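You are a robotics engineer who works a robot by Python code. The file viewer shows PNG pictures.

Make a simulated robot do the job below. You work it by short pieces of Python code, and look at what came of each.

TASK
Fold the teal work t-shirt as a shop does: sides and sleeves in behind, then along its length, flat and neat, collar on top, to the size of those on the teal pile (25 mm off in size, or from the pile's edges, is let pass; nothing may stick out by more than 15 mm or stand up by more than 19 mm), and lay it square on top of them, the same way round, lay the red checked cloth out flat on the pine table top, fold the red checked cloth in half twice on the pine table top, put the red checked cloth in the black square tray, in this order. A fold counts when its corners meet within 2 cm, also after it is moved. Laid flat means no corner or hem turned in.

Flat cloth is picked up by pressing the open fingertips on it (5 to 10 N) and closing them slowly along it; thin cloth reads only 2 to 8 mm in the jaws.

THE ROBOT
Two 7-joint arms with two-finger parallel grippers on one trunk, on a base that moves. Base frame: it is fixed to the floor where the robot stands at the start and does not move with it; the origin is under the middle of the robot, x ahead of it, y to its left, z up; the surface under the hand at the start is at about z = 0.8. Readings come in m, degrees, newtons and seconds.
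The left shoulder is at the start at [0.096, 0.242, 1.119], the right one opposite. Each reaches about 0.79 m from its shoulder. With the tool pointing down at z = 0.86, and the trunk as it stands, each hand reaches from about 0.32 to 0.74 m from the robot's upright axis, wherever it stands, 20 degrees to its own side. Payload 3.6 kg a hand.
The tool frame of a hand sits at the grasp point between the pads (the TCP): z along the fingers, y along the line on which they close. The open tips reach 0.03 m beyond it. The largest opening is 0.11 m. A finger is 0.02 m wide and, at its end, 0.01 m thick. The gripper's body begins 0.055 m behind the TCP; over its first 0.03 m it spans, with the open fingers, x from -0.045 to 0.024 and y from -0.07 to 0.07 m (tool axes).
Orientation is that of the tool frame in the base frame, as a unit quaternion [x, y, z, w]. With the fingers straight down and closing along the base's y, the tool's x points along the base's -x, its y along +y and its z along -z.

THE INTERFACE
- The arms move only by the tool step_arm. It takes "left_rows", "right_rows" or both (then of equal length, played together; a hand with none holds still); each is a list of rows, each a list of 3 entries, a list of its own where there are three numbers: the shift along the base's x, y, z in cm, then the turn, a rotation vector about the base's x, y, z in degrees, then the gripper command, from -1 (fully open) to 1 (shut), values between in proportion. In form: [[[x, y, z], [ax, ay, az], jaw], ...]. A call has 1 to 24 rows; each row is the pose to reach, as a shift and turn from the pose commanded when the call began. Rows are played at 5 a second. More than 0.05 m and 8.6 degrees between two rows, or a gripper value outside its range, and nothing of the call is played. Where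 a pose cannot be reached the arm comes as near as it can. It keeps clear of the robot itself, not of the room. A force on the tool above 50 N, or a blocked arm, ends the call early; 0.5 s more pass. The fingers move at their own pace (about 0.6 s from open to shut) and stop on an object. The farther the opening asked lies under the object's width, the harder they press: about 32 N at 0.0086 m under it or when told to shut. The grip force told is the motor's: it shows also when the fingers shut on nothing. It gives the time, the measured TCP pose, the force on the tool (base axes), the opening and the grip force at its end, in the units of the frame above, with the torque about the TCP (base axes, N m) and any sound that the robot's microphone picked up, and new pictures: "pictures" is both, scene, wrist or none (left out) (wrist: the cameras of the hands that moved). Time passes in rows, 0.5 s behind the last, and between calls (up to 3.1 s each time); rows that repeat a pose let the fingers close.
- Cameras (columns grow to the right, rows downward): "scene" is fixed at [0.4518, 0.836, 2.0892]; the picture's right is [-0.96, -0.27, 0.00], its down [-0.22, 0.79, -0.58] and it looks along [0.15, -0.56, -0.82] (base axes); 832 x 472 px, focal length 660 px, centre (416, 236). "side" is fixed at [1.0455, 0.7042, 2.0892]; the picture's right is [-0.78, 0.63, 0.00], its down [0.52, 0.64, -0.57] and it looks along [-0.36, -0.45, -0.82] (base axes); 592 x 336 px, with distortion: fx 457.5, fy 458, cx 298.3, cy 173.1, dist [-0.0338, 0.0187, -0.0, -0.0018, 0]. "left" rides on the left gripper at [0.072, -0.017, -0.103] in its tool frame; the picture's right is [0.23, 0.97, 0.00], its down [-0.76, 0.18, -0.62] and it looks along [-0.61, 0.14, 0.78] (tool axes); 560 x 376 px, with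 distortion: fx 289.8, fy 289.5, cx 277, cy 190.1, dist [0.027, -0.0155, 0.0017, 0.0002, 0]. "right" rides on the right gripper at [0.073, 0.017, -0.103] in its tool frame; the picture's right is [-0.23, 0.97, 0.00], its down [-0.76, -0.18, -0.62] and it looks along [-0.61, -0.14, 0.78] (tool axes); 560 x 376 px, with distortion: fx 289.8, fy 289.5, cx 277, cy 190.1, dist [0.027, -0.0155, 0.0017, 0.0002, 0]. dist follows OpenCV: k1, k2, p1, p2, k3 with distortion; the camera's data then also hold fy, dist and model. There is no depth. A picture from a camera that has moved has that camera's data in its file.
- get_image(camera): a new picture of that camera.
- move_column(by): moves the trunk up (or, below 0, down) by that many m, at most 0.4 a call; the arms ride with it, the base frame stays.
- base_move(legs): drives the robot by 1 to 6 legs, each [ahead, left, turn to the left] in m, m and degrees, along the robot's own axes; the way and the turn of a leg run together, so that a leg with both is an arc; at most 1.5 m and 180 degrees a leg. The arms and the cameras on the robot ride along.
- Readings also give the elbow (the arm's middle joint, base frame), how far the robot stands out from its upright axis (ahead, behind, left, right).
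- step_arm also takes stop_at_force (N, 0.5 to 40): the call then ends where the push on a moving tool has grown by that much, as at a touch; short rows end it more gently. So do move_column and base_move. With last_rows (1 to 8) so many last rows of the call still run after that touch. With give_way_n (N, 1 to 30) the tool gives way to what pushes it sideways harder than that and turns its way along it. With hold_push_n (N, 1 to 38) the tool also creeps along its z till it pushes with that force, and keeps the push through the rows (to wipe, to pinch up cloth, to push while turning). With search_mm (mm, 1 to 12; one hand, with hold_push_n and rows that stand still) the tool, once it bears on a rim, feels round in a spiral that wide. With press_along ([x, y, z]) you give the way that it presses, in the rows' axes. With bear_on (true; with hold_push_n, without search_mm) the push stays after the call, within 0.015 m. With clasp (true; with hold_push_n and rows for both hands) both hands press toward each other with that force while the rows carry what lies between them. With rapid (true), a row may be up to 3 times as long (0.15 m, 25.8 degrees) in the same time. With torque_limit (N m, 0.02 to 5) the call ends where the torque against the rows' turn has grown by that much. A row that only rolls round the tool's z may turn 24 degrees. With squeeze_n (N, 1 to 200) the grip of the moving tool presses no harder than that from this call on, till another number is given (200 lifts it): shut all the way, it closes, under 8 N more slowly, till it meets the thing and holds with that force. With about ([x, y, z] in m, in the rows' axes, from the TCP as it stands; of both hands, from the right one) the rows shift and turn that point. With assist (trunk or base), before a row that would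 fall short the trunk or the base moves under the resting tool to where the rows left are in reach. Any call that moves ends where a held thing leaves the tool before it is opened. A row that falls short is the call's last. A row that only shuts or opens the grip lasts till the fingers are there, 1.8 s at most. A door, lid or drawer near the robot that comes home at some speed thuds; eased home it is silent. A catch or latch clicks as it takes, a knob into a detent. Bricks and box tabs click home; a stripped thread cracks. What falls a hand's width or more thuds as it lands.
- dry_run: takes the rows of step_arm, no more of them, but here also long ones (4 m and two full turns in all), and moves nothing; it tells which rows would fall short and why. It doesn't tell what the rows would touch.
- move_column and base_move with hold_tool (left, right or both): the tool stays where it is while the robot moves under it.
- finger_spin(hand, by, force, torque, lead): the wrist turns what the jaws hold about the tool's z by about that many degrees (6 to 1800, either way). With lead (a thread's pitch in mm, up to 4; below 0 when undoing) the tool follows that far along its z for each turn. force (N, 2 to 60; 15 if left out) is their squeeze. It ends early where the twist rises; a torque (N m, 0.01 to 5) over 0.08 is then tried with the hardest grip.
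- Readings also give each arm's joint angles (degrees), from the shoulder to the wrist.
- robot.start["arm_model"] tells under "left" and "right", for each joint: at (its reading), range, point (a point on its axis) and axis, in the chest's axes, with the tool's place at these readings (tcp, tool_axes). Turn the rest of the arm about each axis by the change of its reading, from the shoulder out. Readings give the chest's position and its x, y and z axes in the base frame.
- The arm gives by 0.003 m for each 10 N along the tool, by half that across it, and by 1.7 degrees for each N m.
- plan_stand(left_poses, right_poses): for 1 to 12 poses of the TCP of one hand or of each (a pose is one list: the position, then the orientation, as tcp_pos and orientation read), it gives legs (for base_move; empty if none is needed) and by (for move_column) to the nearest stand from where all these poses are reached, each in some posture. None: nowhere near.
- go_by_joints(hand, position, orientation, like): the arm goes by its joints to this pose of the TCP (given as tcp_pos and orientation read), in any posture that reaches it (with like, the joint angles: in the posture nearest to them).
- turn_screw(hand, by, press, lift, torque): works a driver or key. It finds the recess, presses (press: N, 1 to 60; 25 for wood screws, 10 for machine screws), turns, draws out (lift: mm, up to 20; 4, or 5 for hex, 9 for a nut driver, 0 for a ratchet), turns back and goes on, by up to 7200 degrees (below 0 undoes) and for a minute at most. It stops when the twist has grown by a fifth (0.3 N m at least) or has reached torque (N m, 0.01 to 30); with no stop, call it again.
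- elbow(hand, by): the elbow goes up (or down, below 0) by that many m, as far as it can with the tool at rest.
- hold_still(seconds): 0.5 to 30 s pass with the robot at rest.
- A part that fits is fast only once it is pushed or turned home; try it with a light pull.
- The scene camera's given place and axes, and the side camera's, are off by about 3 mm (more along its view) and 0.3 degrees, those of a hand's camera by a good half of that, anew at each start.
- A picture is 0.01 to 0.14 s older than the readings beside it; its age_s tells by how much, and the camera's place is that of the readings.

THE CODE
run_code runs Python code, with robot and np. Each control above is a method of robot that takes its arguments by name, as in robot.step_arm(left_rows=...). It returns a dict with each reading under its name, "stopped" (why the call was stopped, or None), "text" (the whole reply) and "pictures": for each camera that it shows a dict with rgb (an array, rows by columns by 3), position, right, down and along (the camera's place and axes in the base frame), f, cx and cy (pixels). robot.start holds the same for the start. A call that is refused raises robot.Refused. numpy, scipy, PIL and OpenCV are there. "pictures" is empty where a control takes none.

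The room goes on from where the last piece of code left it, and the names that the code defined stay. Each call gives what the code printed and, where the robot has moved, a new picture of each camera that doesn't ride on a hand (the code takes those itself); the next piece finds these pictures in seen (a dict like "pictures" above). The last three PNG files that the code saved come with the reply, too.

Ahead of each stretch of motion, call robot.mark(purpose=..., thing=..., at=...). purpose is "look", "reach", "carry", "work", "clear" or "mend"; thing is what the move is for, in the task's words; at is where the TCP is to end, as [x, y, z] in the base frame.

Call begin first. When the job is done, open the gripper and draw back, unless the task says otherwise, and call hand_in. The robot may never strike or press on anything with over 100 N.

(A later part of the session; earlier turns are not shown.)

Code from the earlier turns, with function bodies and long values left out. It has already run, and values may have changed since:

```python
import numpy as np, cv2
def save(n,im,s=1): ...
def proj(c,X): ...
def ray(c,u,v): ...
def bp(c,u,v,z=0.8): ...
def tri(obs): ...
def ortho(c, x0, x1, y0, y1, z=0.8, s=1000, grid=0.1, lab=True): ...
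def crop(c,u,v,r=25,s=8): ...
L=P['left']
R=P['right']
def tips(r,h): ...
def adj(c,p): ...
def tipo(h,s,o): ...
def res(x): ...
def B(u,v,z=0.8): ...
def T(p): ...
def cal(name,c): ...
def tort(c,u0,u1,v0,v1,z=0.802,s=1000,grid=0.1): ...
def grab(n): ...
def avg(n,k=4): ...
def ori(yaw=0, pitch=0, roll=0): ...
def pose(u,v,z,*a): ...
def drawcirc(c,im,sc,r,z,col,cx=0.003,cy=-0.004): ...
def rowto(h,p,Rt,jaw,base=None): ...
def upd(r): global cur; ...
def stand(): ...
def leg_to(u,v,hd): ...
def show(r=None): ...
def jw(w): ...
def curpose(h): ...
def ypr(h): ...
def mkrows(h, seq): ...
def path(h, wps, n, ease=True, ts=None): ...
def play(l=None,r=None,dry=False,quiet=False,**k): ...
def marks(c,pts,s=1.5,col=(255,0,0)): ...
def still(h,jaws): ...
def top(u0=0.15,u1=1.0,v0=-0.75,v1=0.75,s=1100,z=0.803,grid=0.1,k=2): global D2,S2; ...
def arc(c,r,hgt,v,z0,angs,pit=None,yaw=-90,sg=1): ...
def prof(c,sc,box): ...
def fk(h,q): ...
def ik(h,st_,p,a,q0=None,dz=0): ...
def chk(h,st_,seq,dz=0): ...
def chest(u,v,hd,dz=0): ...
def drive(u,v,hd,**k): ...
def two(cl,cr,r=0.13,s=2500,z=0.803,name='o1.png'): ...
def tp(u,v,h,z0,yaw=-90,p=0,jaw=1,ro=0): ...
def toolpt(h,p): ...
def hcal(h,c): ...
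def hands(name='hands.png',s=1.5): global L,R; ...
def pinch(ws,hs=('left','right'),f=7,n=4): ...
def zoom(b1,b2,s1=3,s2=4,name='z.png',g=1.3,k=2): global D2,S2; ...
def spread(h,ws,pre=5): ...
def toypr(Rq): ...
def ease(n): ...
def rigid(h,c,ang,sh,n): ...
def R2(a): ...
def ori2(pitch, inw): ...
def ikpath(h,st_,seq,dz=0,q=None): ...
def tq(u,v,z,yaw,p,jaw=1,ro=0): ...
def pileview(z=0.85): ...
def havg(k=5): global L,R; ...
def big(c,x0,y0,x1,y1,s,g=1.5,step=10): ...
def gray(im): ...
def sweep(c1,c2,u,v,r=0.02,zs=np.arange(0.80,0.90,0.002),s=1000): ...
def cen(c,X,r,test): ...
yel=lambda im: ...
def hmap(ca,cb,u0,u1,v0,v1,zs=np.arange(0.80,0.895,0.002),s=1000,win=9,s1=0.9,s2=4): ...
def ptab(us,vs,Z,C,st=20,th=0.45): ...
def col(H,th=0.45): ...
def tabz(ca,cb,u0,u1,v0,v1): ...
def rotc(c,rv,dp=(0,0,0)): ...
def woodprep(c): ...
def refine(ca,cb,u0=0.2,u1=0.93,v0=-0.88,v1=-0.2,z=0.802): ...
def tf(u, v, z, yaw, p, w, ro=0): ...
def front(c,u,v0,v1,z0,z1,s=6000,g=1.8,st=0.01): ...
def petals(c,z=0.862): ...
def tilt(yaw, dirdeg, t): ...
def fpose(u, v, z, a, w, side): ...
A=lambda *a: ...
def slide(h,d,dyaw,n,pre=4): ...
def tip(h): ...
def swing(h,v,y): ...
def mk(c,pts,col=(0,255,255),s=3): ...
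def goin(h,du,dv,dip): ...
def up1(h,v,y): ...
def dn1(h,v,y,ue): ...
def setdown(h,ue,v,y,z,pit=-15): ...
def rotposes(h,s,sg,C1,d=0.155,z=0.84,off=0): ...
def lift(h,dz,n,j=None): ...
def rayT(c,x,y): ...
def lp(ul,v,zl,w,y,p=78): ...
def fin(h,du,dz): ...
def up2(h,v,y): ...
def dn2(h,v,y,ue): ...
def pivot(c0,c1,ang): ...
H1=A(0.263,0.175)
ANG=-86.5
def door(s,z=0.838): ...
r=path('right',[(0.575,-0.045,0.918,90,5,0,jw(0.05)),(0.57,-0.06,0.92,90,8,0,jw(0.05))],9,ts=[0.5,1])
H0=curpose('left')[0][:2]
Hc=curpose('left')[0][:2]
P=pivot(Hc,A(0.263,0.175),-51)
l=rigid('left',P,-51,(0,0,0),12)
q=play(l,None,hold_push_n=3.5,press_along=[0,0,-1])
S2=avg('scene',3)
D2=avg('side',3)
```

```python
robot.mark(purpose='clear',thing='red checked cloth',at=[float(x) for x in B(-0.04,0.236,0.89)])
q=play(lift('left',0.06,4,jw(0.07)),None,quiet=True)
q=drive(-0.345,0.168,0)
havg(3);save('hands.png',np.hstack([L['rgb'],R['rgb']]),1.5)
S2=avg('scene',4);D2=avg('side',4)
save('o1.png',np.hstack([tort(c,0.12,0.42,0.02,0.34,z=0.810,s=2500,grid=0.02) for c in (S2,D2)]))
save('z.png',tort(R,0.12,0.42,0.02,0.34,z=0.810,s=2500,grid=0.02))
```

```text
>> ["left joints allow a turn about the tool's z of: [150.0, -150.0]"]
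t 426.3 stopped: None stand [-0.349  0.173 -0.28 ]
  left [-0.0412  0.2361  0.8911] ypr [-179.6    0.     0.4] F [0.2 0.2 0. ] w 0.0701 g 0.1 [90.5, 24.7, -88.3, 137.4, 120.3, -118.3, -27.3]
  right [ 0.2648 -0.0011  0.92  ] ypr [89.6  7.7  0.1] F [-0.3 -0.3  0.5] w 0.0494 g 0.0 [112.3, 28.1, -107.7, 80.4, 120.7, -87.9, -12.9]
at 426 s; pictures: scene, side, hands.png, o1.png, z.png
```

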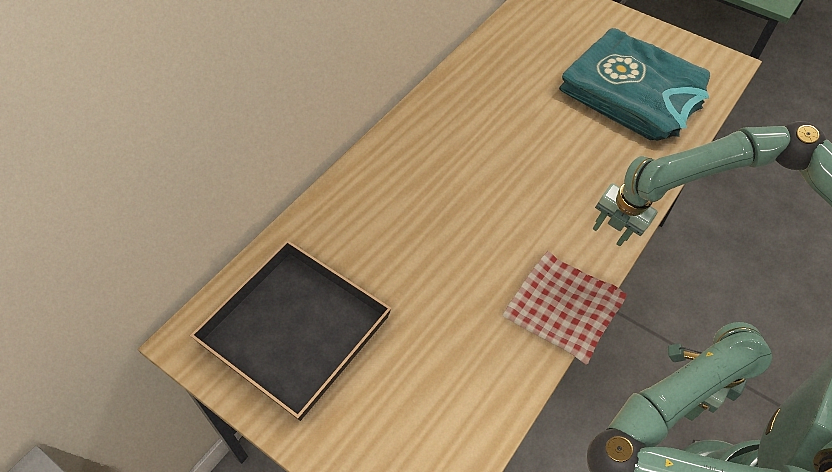

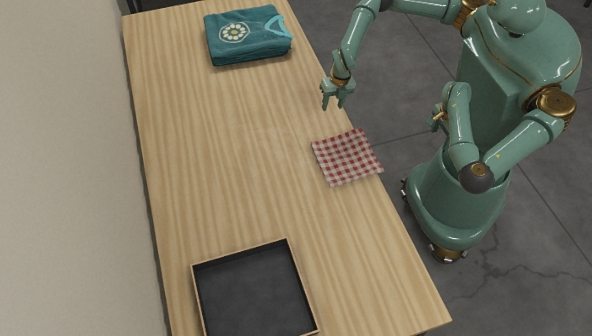

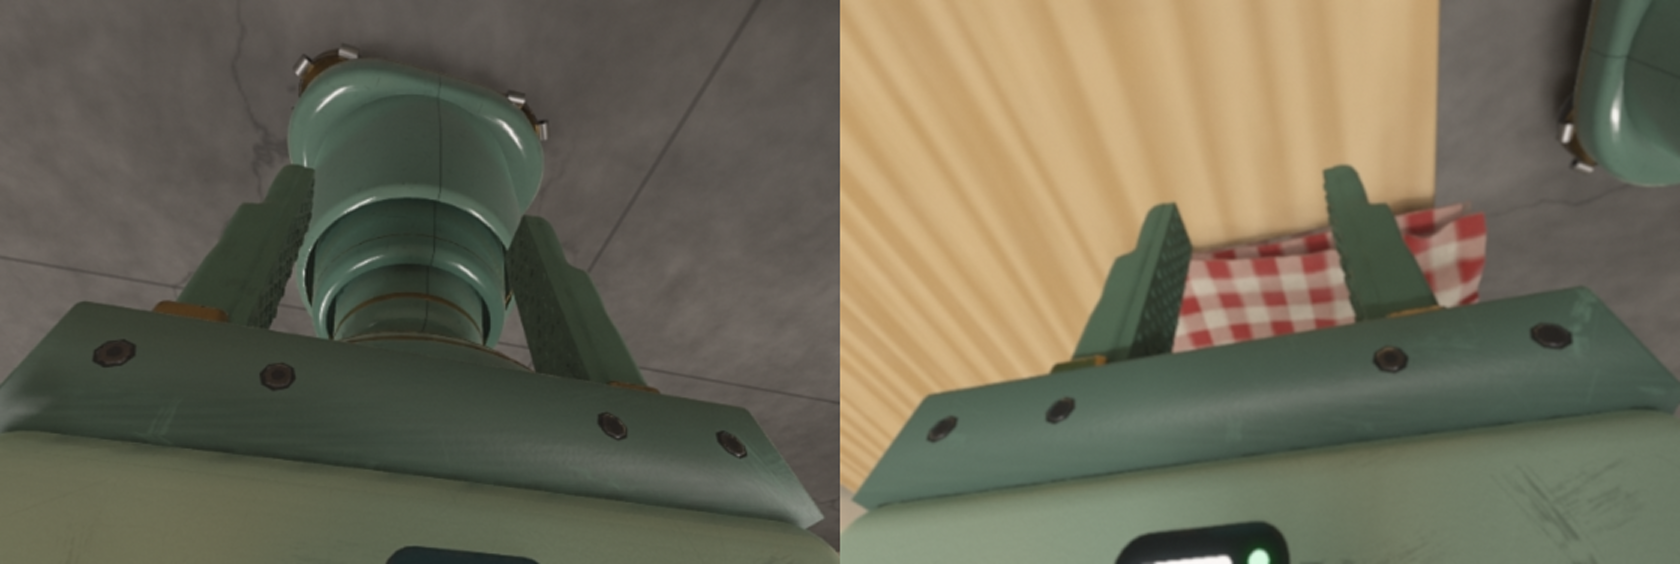

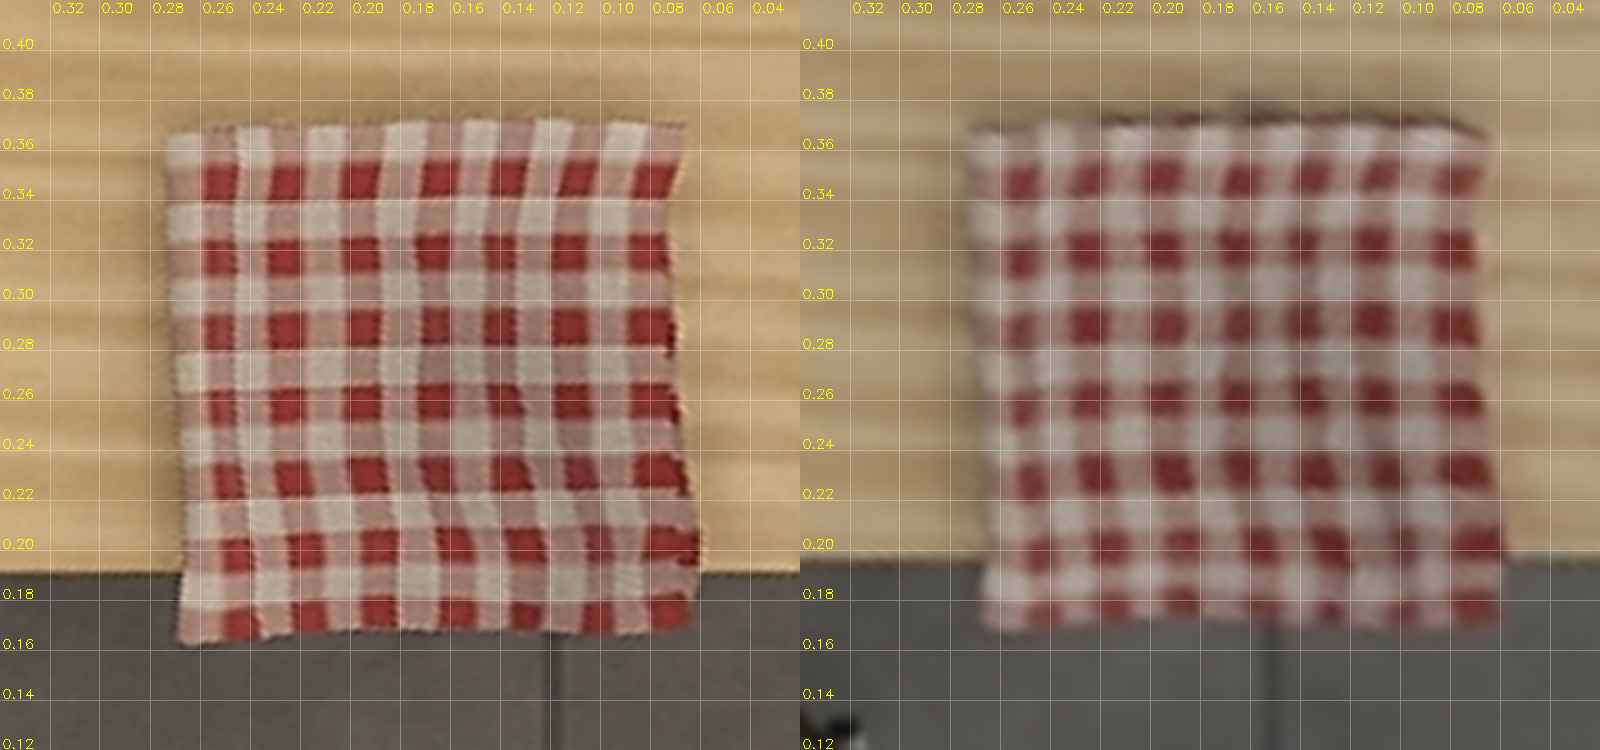

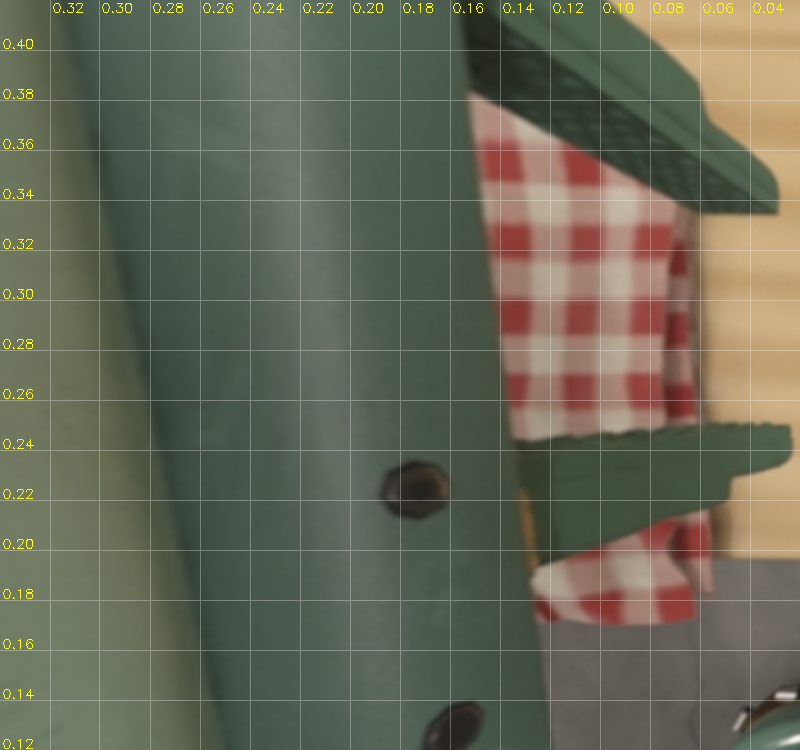

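```python
wl=[tq(0.07,0.25,0.842,-140,25,jw(0.056)),tq(0.128,0.257,0.814,-103,60,jw(0.05)),tq(0.150,0.257,0.804,-90,78,jw(0.05))]
wr=[tq(0.19,0.04,0.868,90,32,jw(0.05)),tq(0.143,0.066,0.83,90,62,jw(0.05)),tq(0.151,0.067,0.801,90,78,jw(0.05))]
l=path('left',wl,20);r=path('right',wr,20)
q=play(l,r,dry=True)
if 'every row' in q['text']:
    robot.mark(purpose='reach',thing='red checked cloth, folded',at=[float(x) for x in B(*r[-1][0])])
    q=play(l,r)
    havg(4)
    save('hands.png',np.hstack([big(c,180,10,380,210,4,1.2) for c in(L,R)]))
    S2=avg('scene',4);D2=avg('side',4)
    save('z.png',np.hstack([tort(c,0.10,0.28,0.03,0.30,z=0.804,s=3000,grid=0.02) for c in(S2,D2)]))
```

```text
every row is in reach
t 430.9 stopped: None stand [-0.349  0.173 -0.28 ]
  left [0.1202 0.2565 0.8107] ypr [-90.   77.7   0.2] F [-0.8 -1.6 -1.2] w 0.0501 g 0.1 [67.2, 27.4, -112.1, 118.7, 12.2, -125.2, 60.6]
  right [0.1213 0.067  0.8071] ypr [90.7 77.8  0.8] F [-0.8  0.7  1.3] w 0.0494 g 0.0 [80.2, 22.2, -127.4, 118.6, 26.6, -133.2, 80.0]
  >> ["left joints allow a turn about the tool's z of: [280.0, -200.0]", "right joints allow a turn about the tool's z of: [200.0, -280.0]"]
at 431 s; pictures: scene, side, hands.png, z.png
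```

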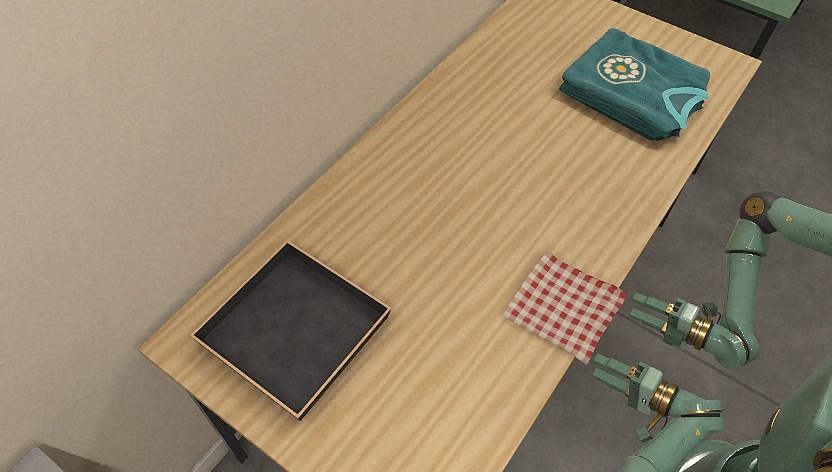

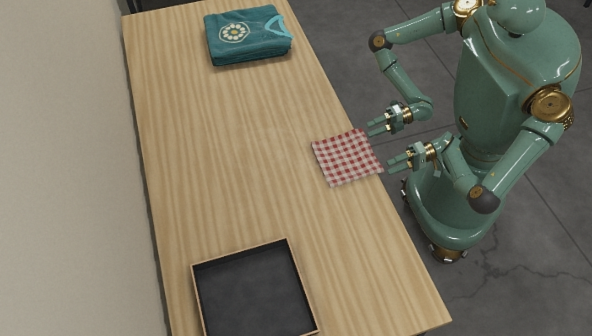

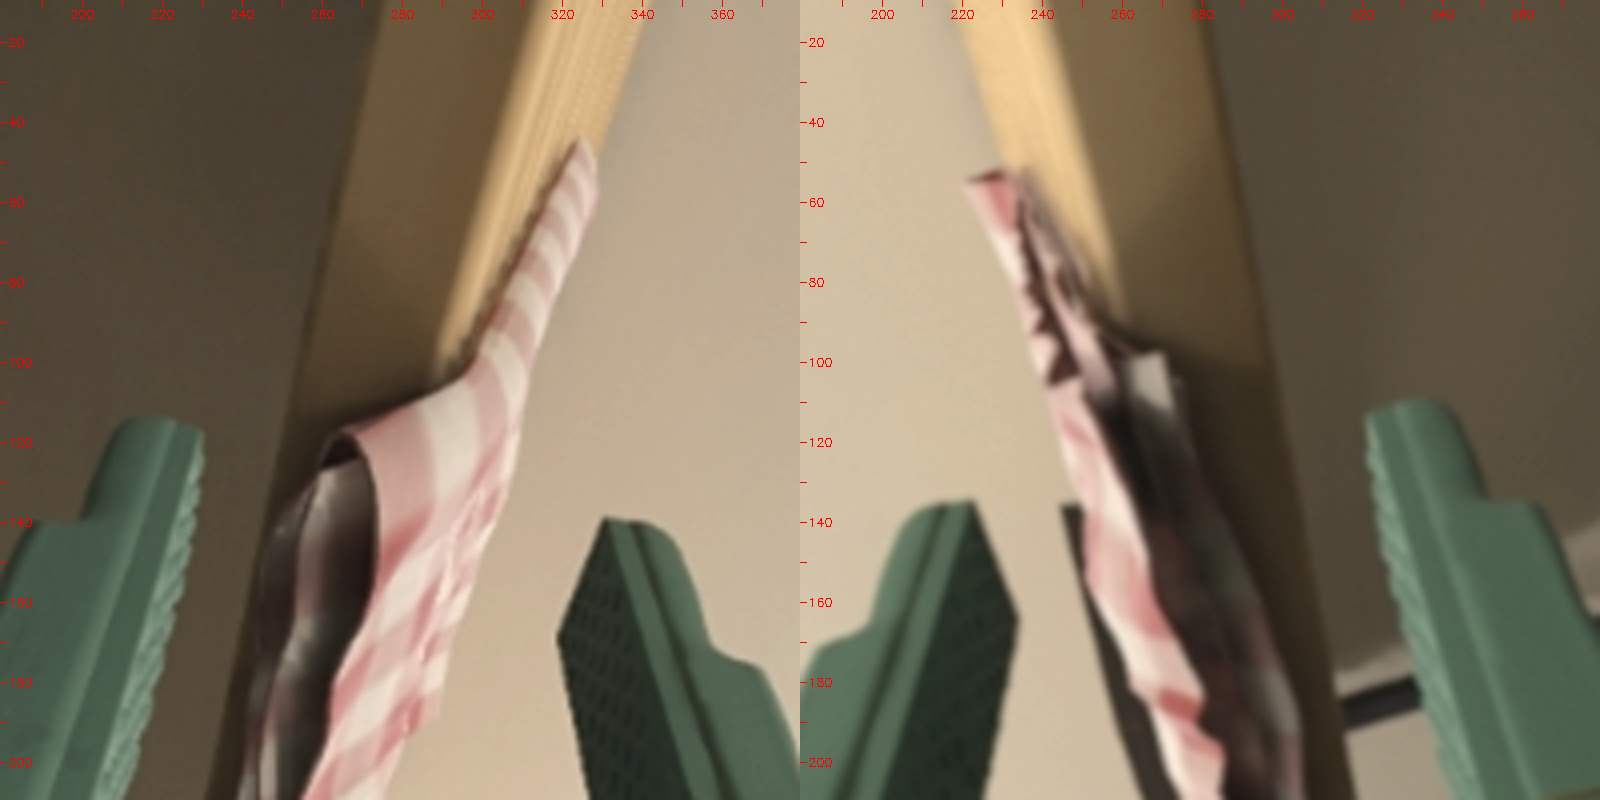

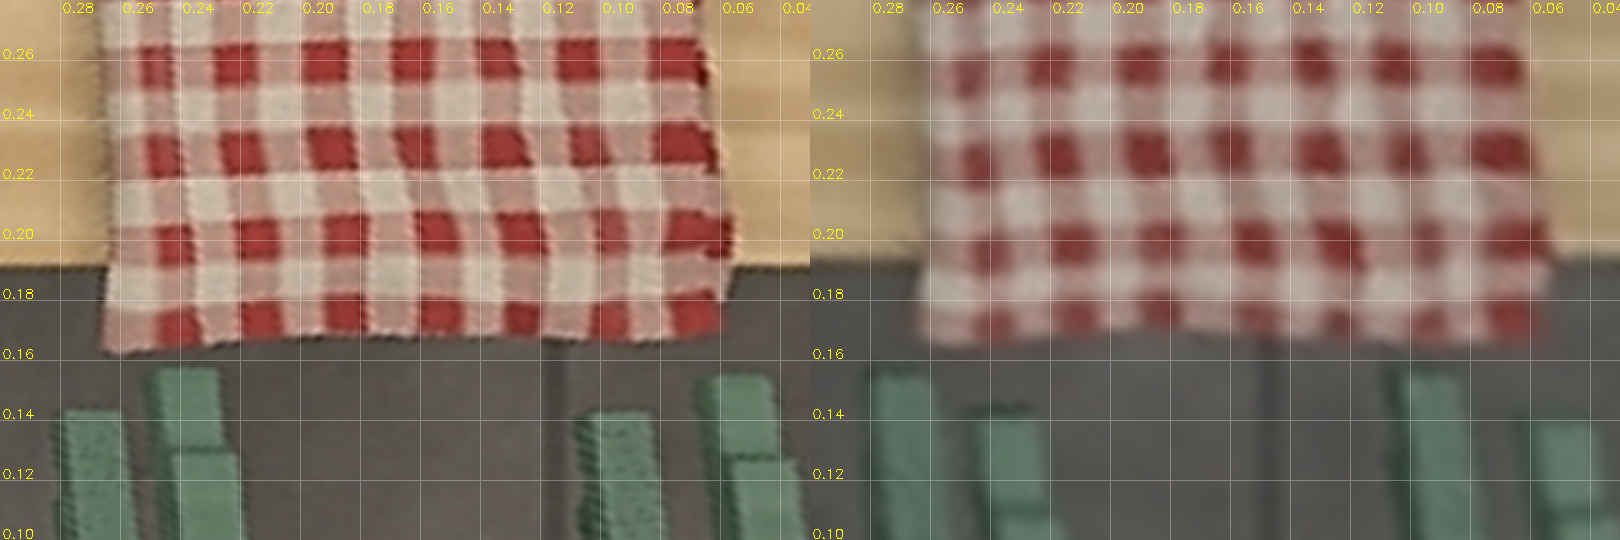

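```python
for nm,(x,y) in {'B':(241,106),'D':(258,108),'C':(270,98),'A':(275,105),'low mid':(290,150),'edge top':(259,80),'lowtip':(321,112)}.items():
    o,d=rayT(R,x,y);print(nm,[(o+d*(u-o[0])/d[0]).round(4) for u in(0.168,0.178,0.192)])
for nm,(x,y) in {'loop top':(274,140),'loop out':(267,117),'bottom':(246,145),'edge top':(289,95),'top at edge':(308,118),'lowtip':(230,118)}.items():
    o,d=rayT(L,x,y);print(nm,[(o+d*(u-o[0])/d[0]).round(4) for u in(0.163,0.178,0.192)])
save('z.png',np.hstack([big(S2,180,230,400,430,4,1.2),big(D2,180,230,330,336,6,1.2)[:,:,:].tolist() and np.pad(big(D2,180,230,330,336,6,1.2),((0,800-636),(0,0),(0,0)))]))
```

```text
B [array([0.168 , 0.0488, 0.8121]), array([0.178 , 0.0525, 0.8121]), array([0.192 , 0.0576, 0.8122])]
D [array([0.168 , 0.0527, 0.8037]), array([0.178 , 0.0566, 0.8032]), array([0.192 , 0.062 , 0.8025])]
C [array([0.168 , 0.0494, 0.7962]), array([0.178 , 0.0531, 0.7952]), array([0.192 , 0.0583, 0.7937])]
A [array([0.168 , 0.0539, 0.7945]), array([0.178 , 0.0579, 0.7934]), array([0.192 , 0.0635, 0.7918])]
low mid [array([0.168 , 0.0835, 0.7923]), array([0.178 , 0.0895, 0.791 ]), array([0.192 , 0.0978, 0.7893])]
edge top [array([0.168 , 0.0389, 0.7993]), array([0.178 , 0.0419, 0.7985]), array([0.192 , 0.0461, 0.7974])]
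lowtip [array([0.168 , 0.066 , 0.7701]), array([0.178 , 0.0708, 0.7673]), array([0.192 , 0.0775, 0.7635])]
loop top [array([0.163 , 0.2533, 0.8009]), array([0.178 , 0.2453, 0.7994]), array([0.192 , 0.2378, 0.7979])]
loop out [array([0.163 , 0.2653, 0.7943]), array([0.178 , 0.2585, 0.792 ]), array([0.192 , 0.2522, 0.7899])]
bottom [array([0.163 , 0.2448, 0.7858]), array([0.178 , 0.2359, 0.7826]), array([0.192 , 0.2276, 0.7797])]
edge top [array([0.163 , 0.2801, 0.8028]), array([0.178 , 0.2749, 0.8014]), array([0.192 , 0.27  , 0.8001])]
top at edge [array([0.163 , 0.2715, 0.8155]), array([0.178 , 0.2654, 0.8154]), array([0.192 , 0.2596, 0.8153])]
lowtip [array([0.163 , 0.2582, 0.7742]), array([0.178 , 0.2507, 0.7699]), array([0.192 , 0.2437, 0.7658])]
at 431 s; pictures: z.png
```

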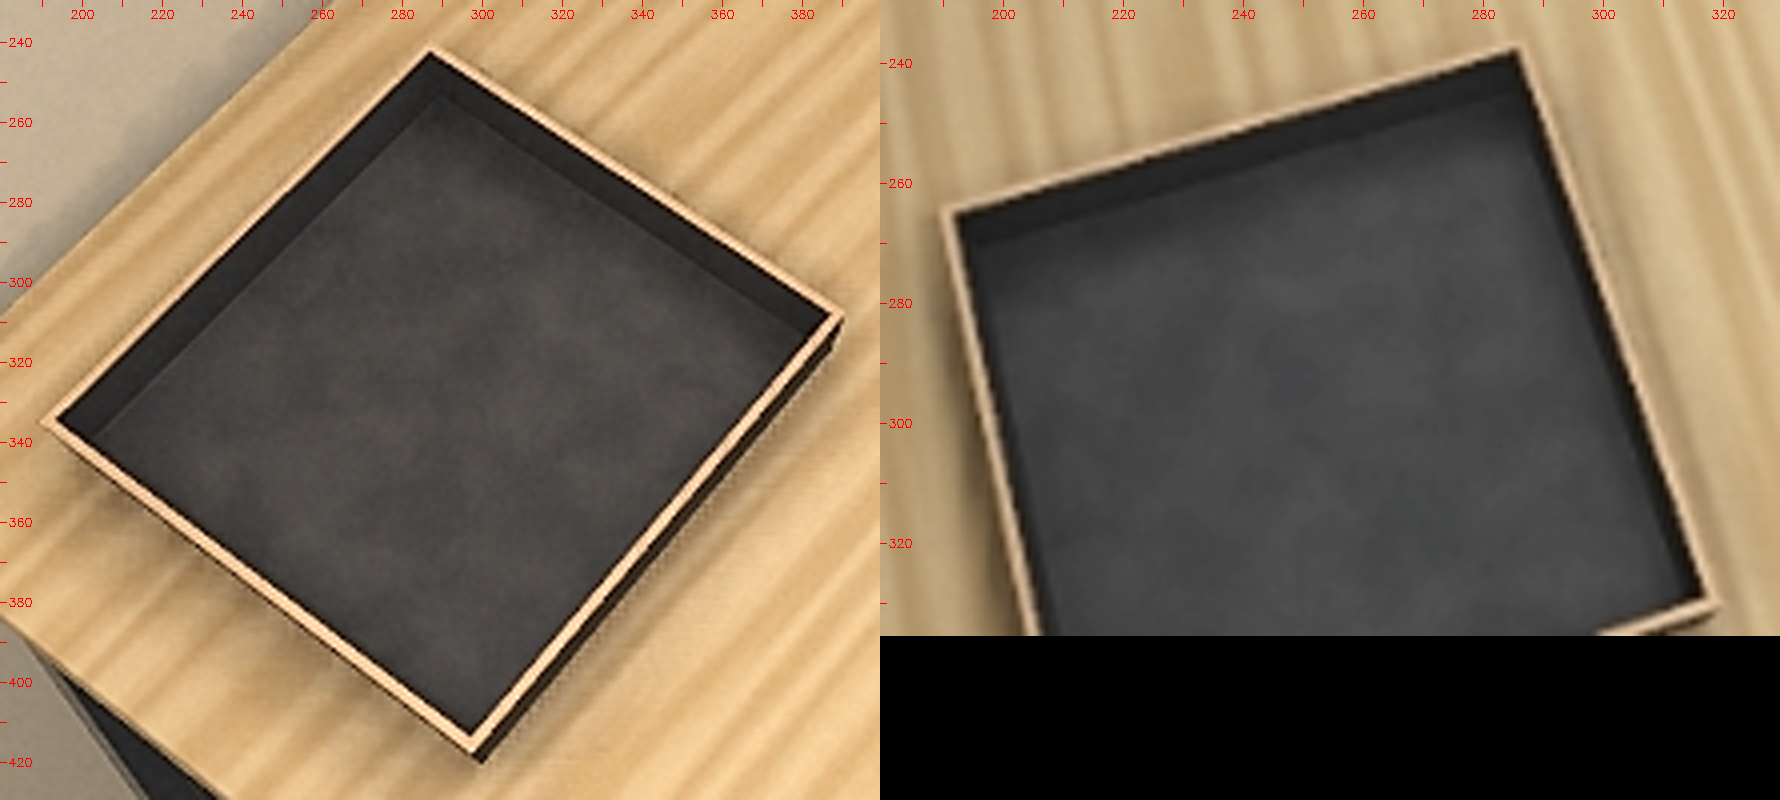

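```python
TR=[T(tri([(S2,*a),(D2,*b)])[0]) for a,b in(((287,240.5),(189.5,263.5)),((390,307.5),(285.7,237.2)),((297,418),(319,330.5)))]
print(np.round(TR,4),T(bp(S2,189.5,335,np.mean([t[2] for t in TR]))))
vr,vl=0.061,0.255
r=[lp(0.154,0.064,0.777,0.05,90),lp(0.168,vr,0.777,0.05,90),lp(0.182,vr,0.777,0.05,90),lp(0.189,vr,0.778,0.05,90),lp(0.1895,vr,0.782,0.043,90),lp(0.189,vr,0.787,0.035,90),lp(0.188,vr,0.792,0.027,90),lp(0.188,vr,0.796,0.02,90),lp(0.189,vr,0.799,0.013,90)]
l=[lp(0.153,0.256,0.777,0.05,-90),lp(0.167,vl,0.776,0.05,-90),lp(0.181,vl,0.776,0.05,-90),lp(0.188,vl,0.777,0.05,-90),lp(0.188,vl,0.782,0.043,-90),lp(0.187,vl,0.787,0.035,-90),lp(0.186,vl,0.792,0.027,-90),lp(0.186,vl,0.797,0.02,-90),lp(0.187,vl,0.800,0.013,-90)]
for x in(l,r): x+= [(x[-1][0],x[-1][1],1)]*2
q=play(l,r,dry=True)
if 'every row' in q['text']:
    robot.mark(purpose='reach',thing='red checked cloth, folded',at=[float(x) for x in B(*r[-1][0])])
    q=play(l,r)
    havg(3)
    save('hands.png',np.hstack([big(c,200,30,360,200,5,1.2) for c in(L,R)]))
    S2=avg('scene',4);D2=avg('side',4)
    save('z.png',np.hstack([tort(c,0.10,0.40,0.03,0.30,z=0.808,s=3000,grid=0.02) for c in(S2,D2)]))
```

```text
[[0.8605 0.4139 0.8413]
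 [0.5664 0.4128 0.8332]
 [0.5637 0.7129 0.8388]] [0.86428927 0.71219676 0.83775439]
every row is in reach
t 438.5 stopped: None stand [-0.349  0.173 -0.28 ]
  left [0.1595 0.2557 0.8117] ypr [-89.5  78.4   0.6] F [-0.9 -1.6 -1.3] w 0.0055 g 6.1 [72.3, 26.2, -113.2, 113.2, 12.7, -117.9, 60.2]
  right [0.1614 0.0607 0.8121] ypr [88.9 77.9 -1.3] F [-0.8  0.4  2.3] w 0.0039 g 31.9 [84.3, 22.9, -127.1, 114.3, 23.7, -122.6, 75.1]
  >> ["left joints allow a turn about the tool's z of: [270.0, -200.0]", "right joints allow a turn about the tool's z of: [210.0, -270.0]"]
at 439 s; pictures: scene, side, hands.png, z.png
```

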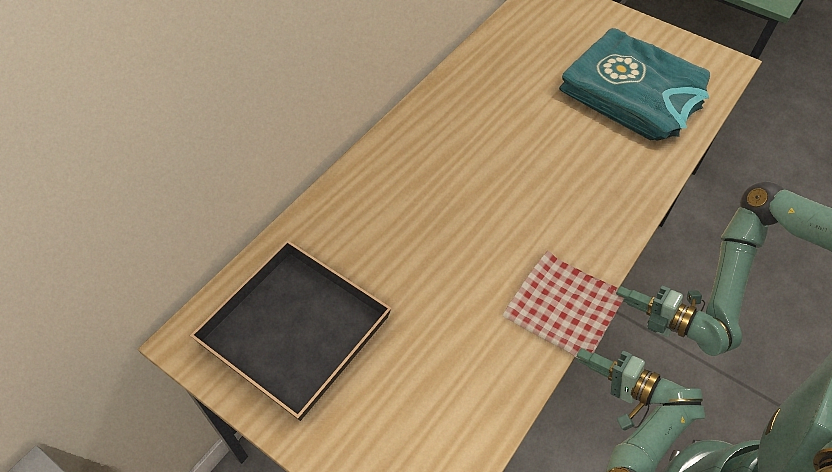

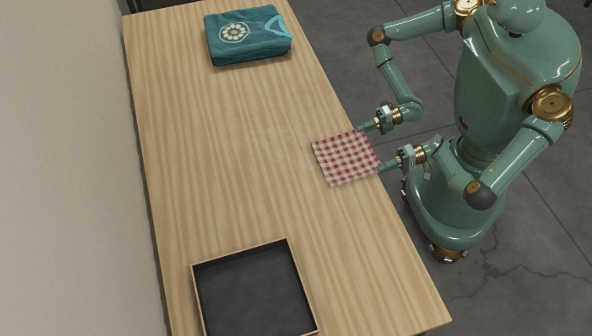

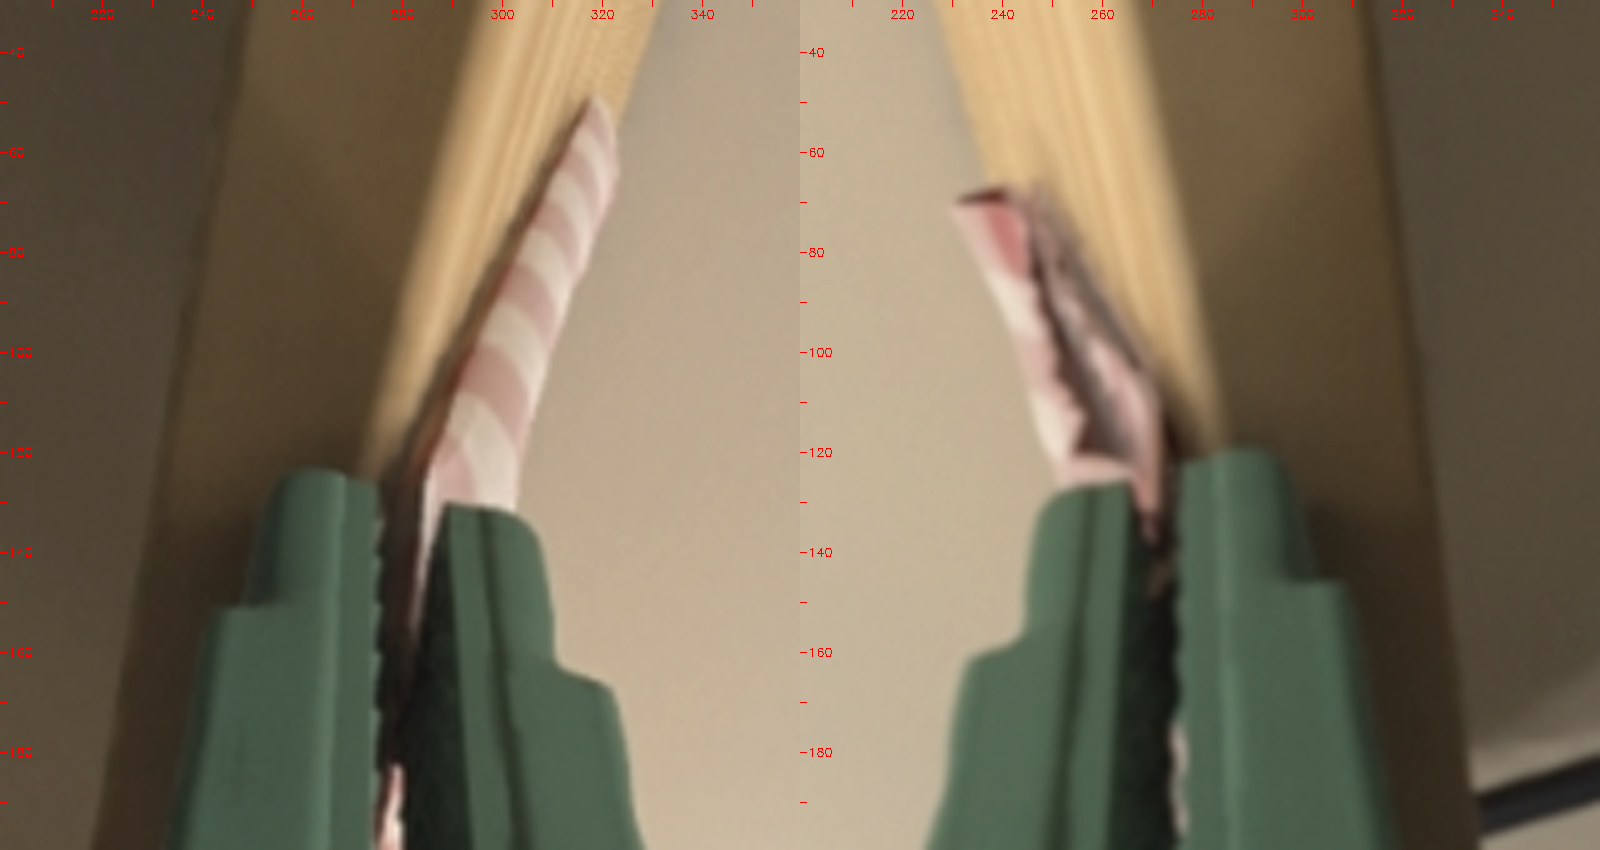

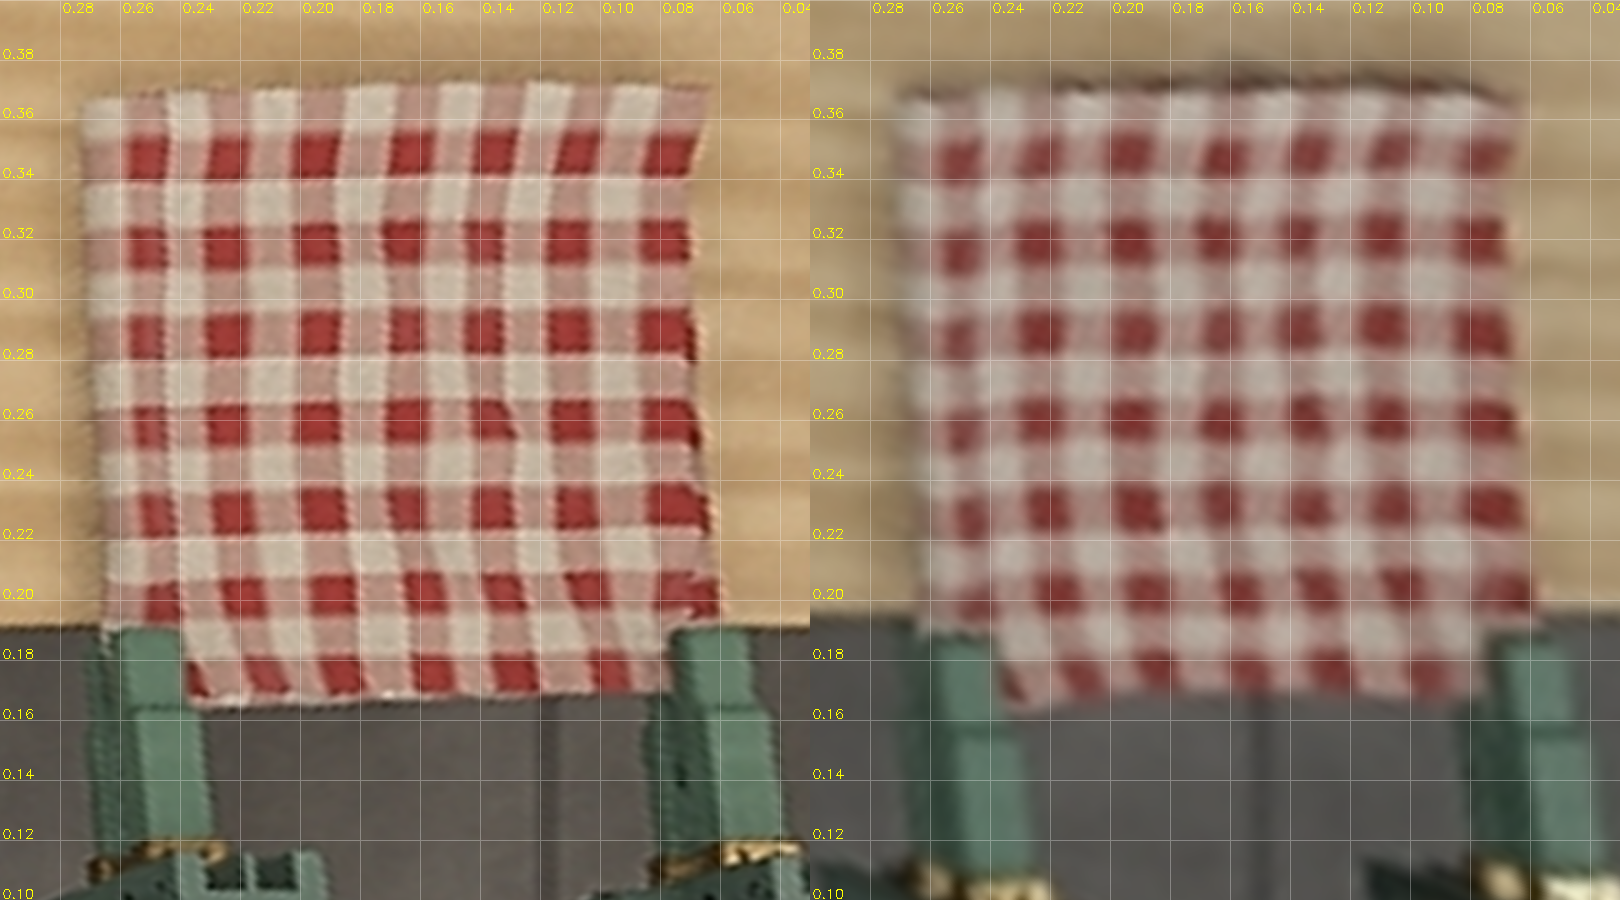

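```python
st=(-0.04,0.56,0)
for h,v,y in(('left',0.657,-90),('right',0.467,90)):
    seq=[]
    for u,z,p in((0.76,1.06,42),(0.80,1.0,42),(0.75,0.96,38),(0.69,0.89,28),(0.645,0.825,18),(0.635,0.825,10),(0.62,0.88,10)):
        t=tq(u,v,z,y,p);seq.append((A(*t[:3]).round(3),t[3:6]))
    chk(h,st,seq)
def up3(h,v,y):
    v0=tip(h)[1]
    w=[tq(0.190,v0,0.822,y,75),tq(0.222,v0+(v-v0)*0.3,0.868,y,62),tq(0.29,v0+(v-v0)*0.7,0.945,y,50),tq(0.37,v,1.015,y,43),tq(0.445,v,1.06,y,42)]
    return path(h,w,17)
l=up3('left',0.255,-90);r=up3('right',0.064,90)
q=play(l,r,dry=True)
if 'every row' in q['text']:
    robot.mark(purpose='carry',thing='red checked cloth, to the black square tray',at=[float(x) for x in B(*l[-1][0])])
    q=play(l,r)
    havg(2);save('hands.png',np.hstack([L['rgb'],R['rgb']]),1.5)
    zoom((400,130,680,380),(230,70,400,210),3,5)
```

```text
left [0.74  0.657 1.082] (-90, 42, 0) [104.   1. -63.  37.  72. -86. -32.] 0.0 0.0
   left [0.78  0.657 1.022] (-90, 42, 0) [103.  -9. -62.  11.  65. -63. -50.] 9.1 2.6
   left [0.732 0.657 0.984] (-90, 38, 0) [103. -12. -62.   5.  70. -71. -50.] 11.4 3.6
   left [0.676 0.657 0.916] (-90, 28, 0) [ 99. -13. -63.   5.  77. -83. -46.] 23.6 8.1
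   left [0.636 0.657 0.854] (-90, 18, 0) [ 93. -13. -64.   5.  83. -90. -44.] 24.7 8.7
   left [0.63  0.657 0.855] (-90, 10, 0) [ 94. -13. -64.   5.  87. -96. -43.] 15.7 5.7
   left [0.615 0.657 0.91 ] (-90, 10, 0) [  99.  -13.  -63.    5.   94. -108.  -38.] 24.1 8.9
   right [0.74  0.467 1.082] (90, 42, 0) [108.   2. -73.  36.  79. -82. -32.] 0.0 0.0
   right [0.78  0.467 1.022] (90, 42, 0) [104.  -9. -74.  11.  76. -62. -49.] 9.7 2.7
   right [0.732 0.467 0.984] (90, 38, 0) [100.   5. -78.  42.  78. -77. -28.] 0.0 0.0
   right [0.676 0.467 0.916] (90, 28, 0) [ 94.  11. -81.  57.  84. -86. -17.] 0.0 0.0
   right [0.636 0.467 0.854] (90, 18, 0) [ 89.  12. -82.  59.  90. -90. -16.] 0.0 0.0
   right [0.63  0.467 0.855] (90, 10, 0) [ 90.   8. -80.  50.  98. -97. -19.] 0.0 0.0
   right [0.615 0.467 0.91 ] (90, 10, 0) [  95.   12.  -80.   59.  105. -105.  -11.] 0.0 0.0
every row is in reach
t 442.4 stopped: None stand [-0.349  0.173 -0.28 ]
  left [0.4251 0.254  1.0823] ypr [-89.9  42.   -0.1] F [-0.5 -0.7 -1. ] w 0.0055 g 5.7 [109.0, 5.6, -78.5, 44.4, 83.4, -83.6, -24.8]
  right [0.4253 0.0643 1.0812] ypr [89.9 42.3 -0.1] F [-0.3 -0.   0.8] w 0.0039 g 32.0 [116.3, 7.5, -98.4, 45.8, 97.2, -73.4, -26.0]
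  >> ["left joints allow a turn about the tool's z of: [140.0, -200.0]", "right joints allow a turn about the tool's z of: [200.0, -140.0]"]
at 444 s; pictures: scene, side, hands.png, z.png
```

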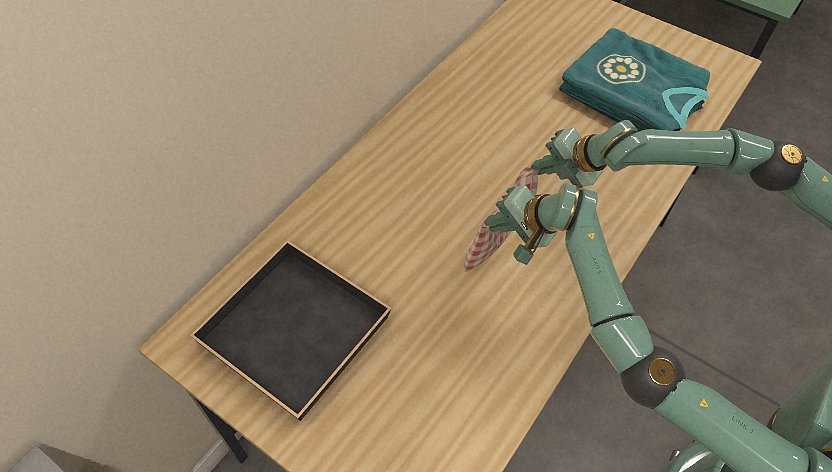

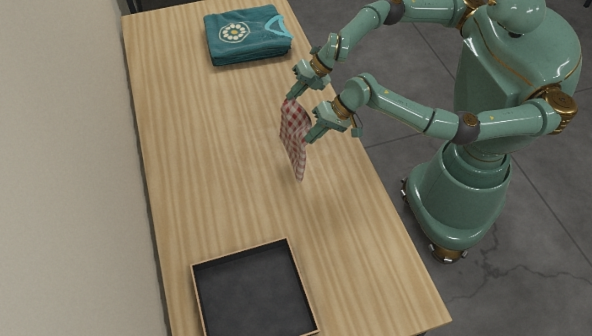

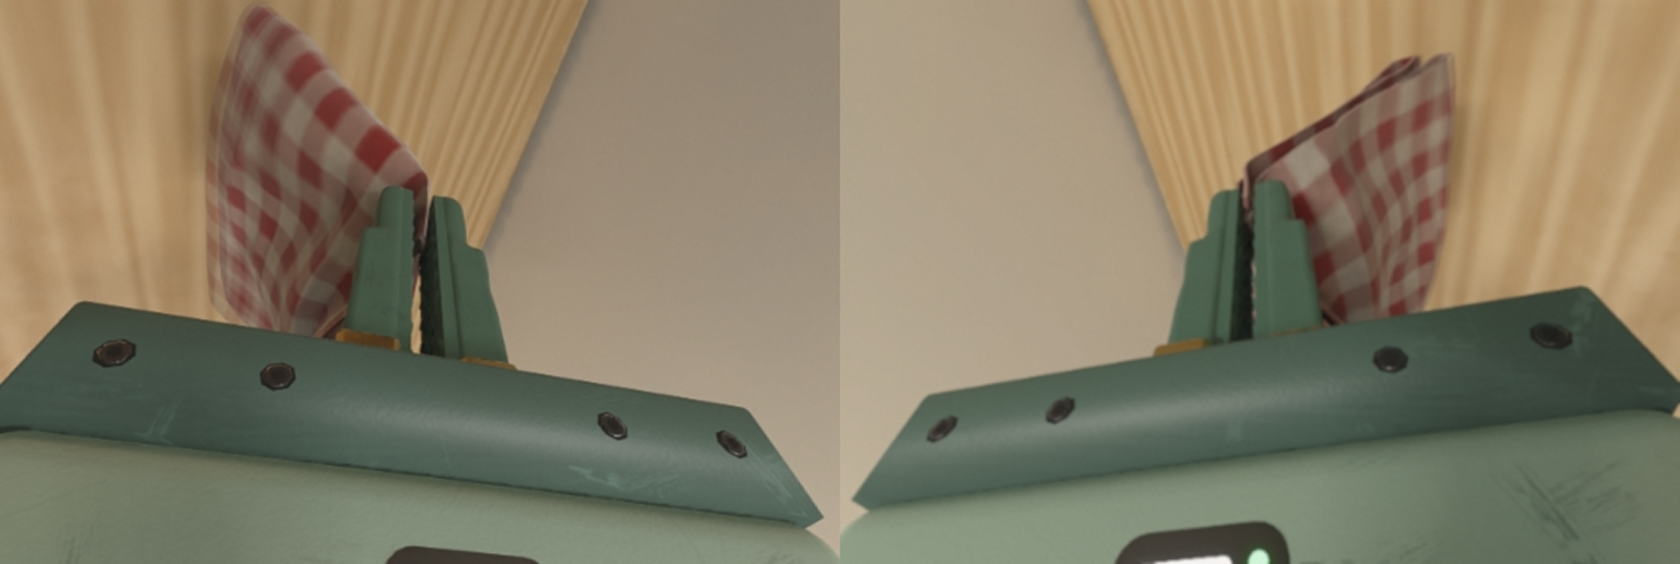

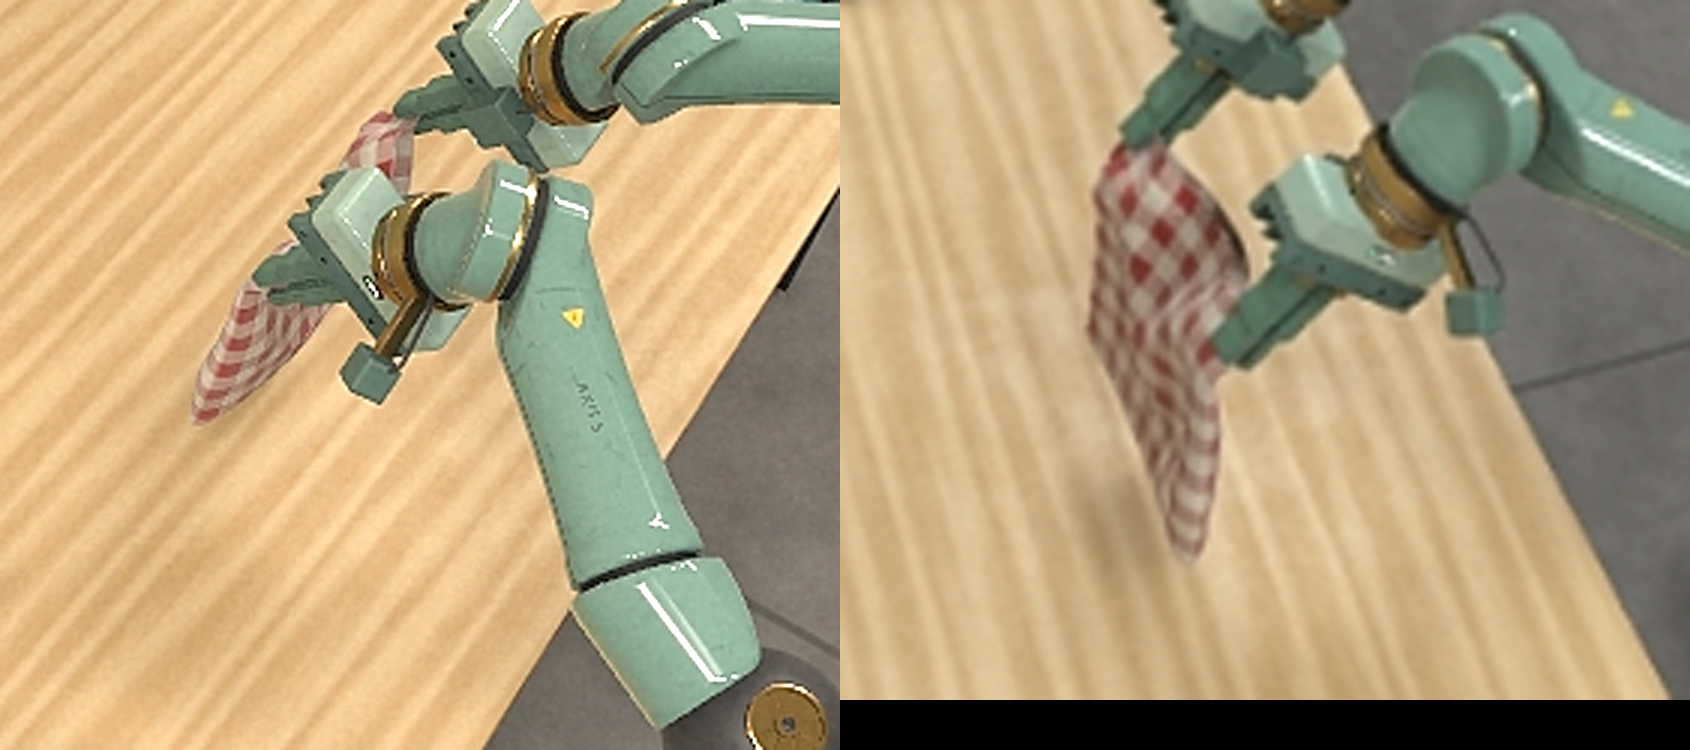

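```python
X,e=tri([(S2,400+200/3,130+424/3),(D2,230+(1188-840)/5,70+562/5)]);print('bottom left',T(X),e)
robot.mark(purpose='carry',thing='red checked cloth, to the black square tray',at=[float(x) for x in B(0.745,0.652,1.082)])
q=drive(-0.03,0.568,0)
havg(3);save('hands.png',np.hstack([L['rgb'],R['rgb']]),1.5)
S2=avg('scene',3);D2=avg('side',3)
save('z.png',np.hstack([tort(c,0.52,0.9,0.38,0.75,z=0.838,s=2200,grid=0.05) for c in(L,R)]))
```

```text
bottom left [0.47183574 0.260485   0.87277334] [array([-0.1,  0.1]), array([-0. , -0.1])]
t 450.7 stopped: None stand [-0.03   0.559 -0.98 ]
  left [0.7443 0.6349 1.0824] ypr [-90.9  42.   -0.8] F [-0.6 -0.7 -1.2] w 0.0055 g 5.1 [108.9, 5.8, -78.5, 44.6, 83.3, -83.5, -24.8]
  right [0.7417 0.4444 1.0813] ypr [88.8 42.3 -0.8] F [-0.4 -0.5  1.2] w 0.0039 g 32.1 [116.4, 7.7, -98.5, 46.2, 97.1, -73.3, -25.8]
at 451 s; pictures: scene, side, hands.png, z.png
```

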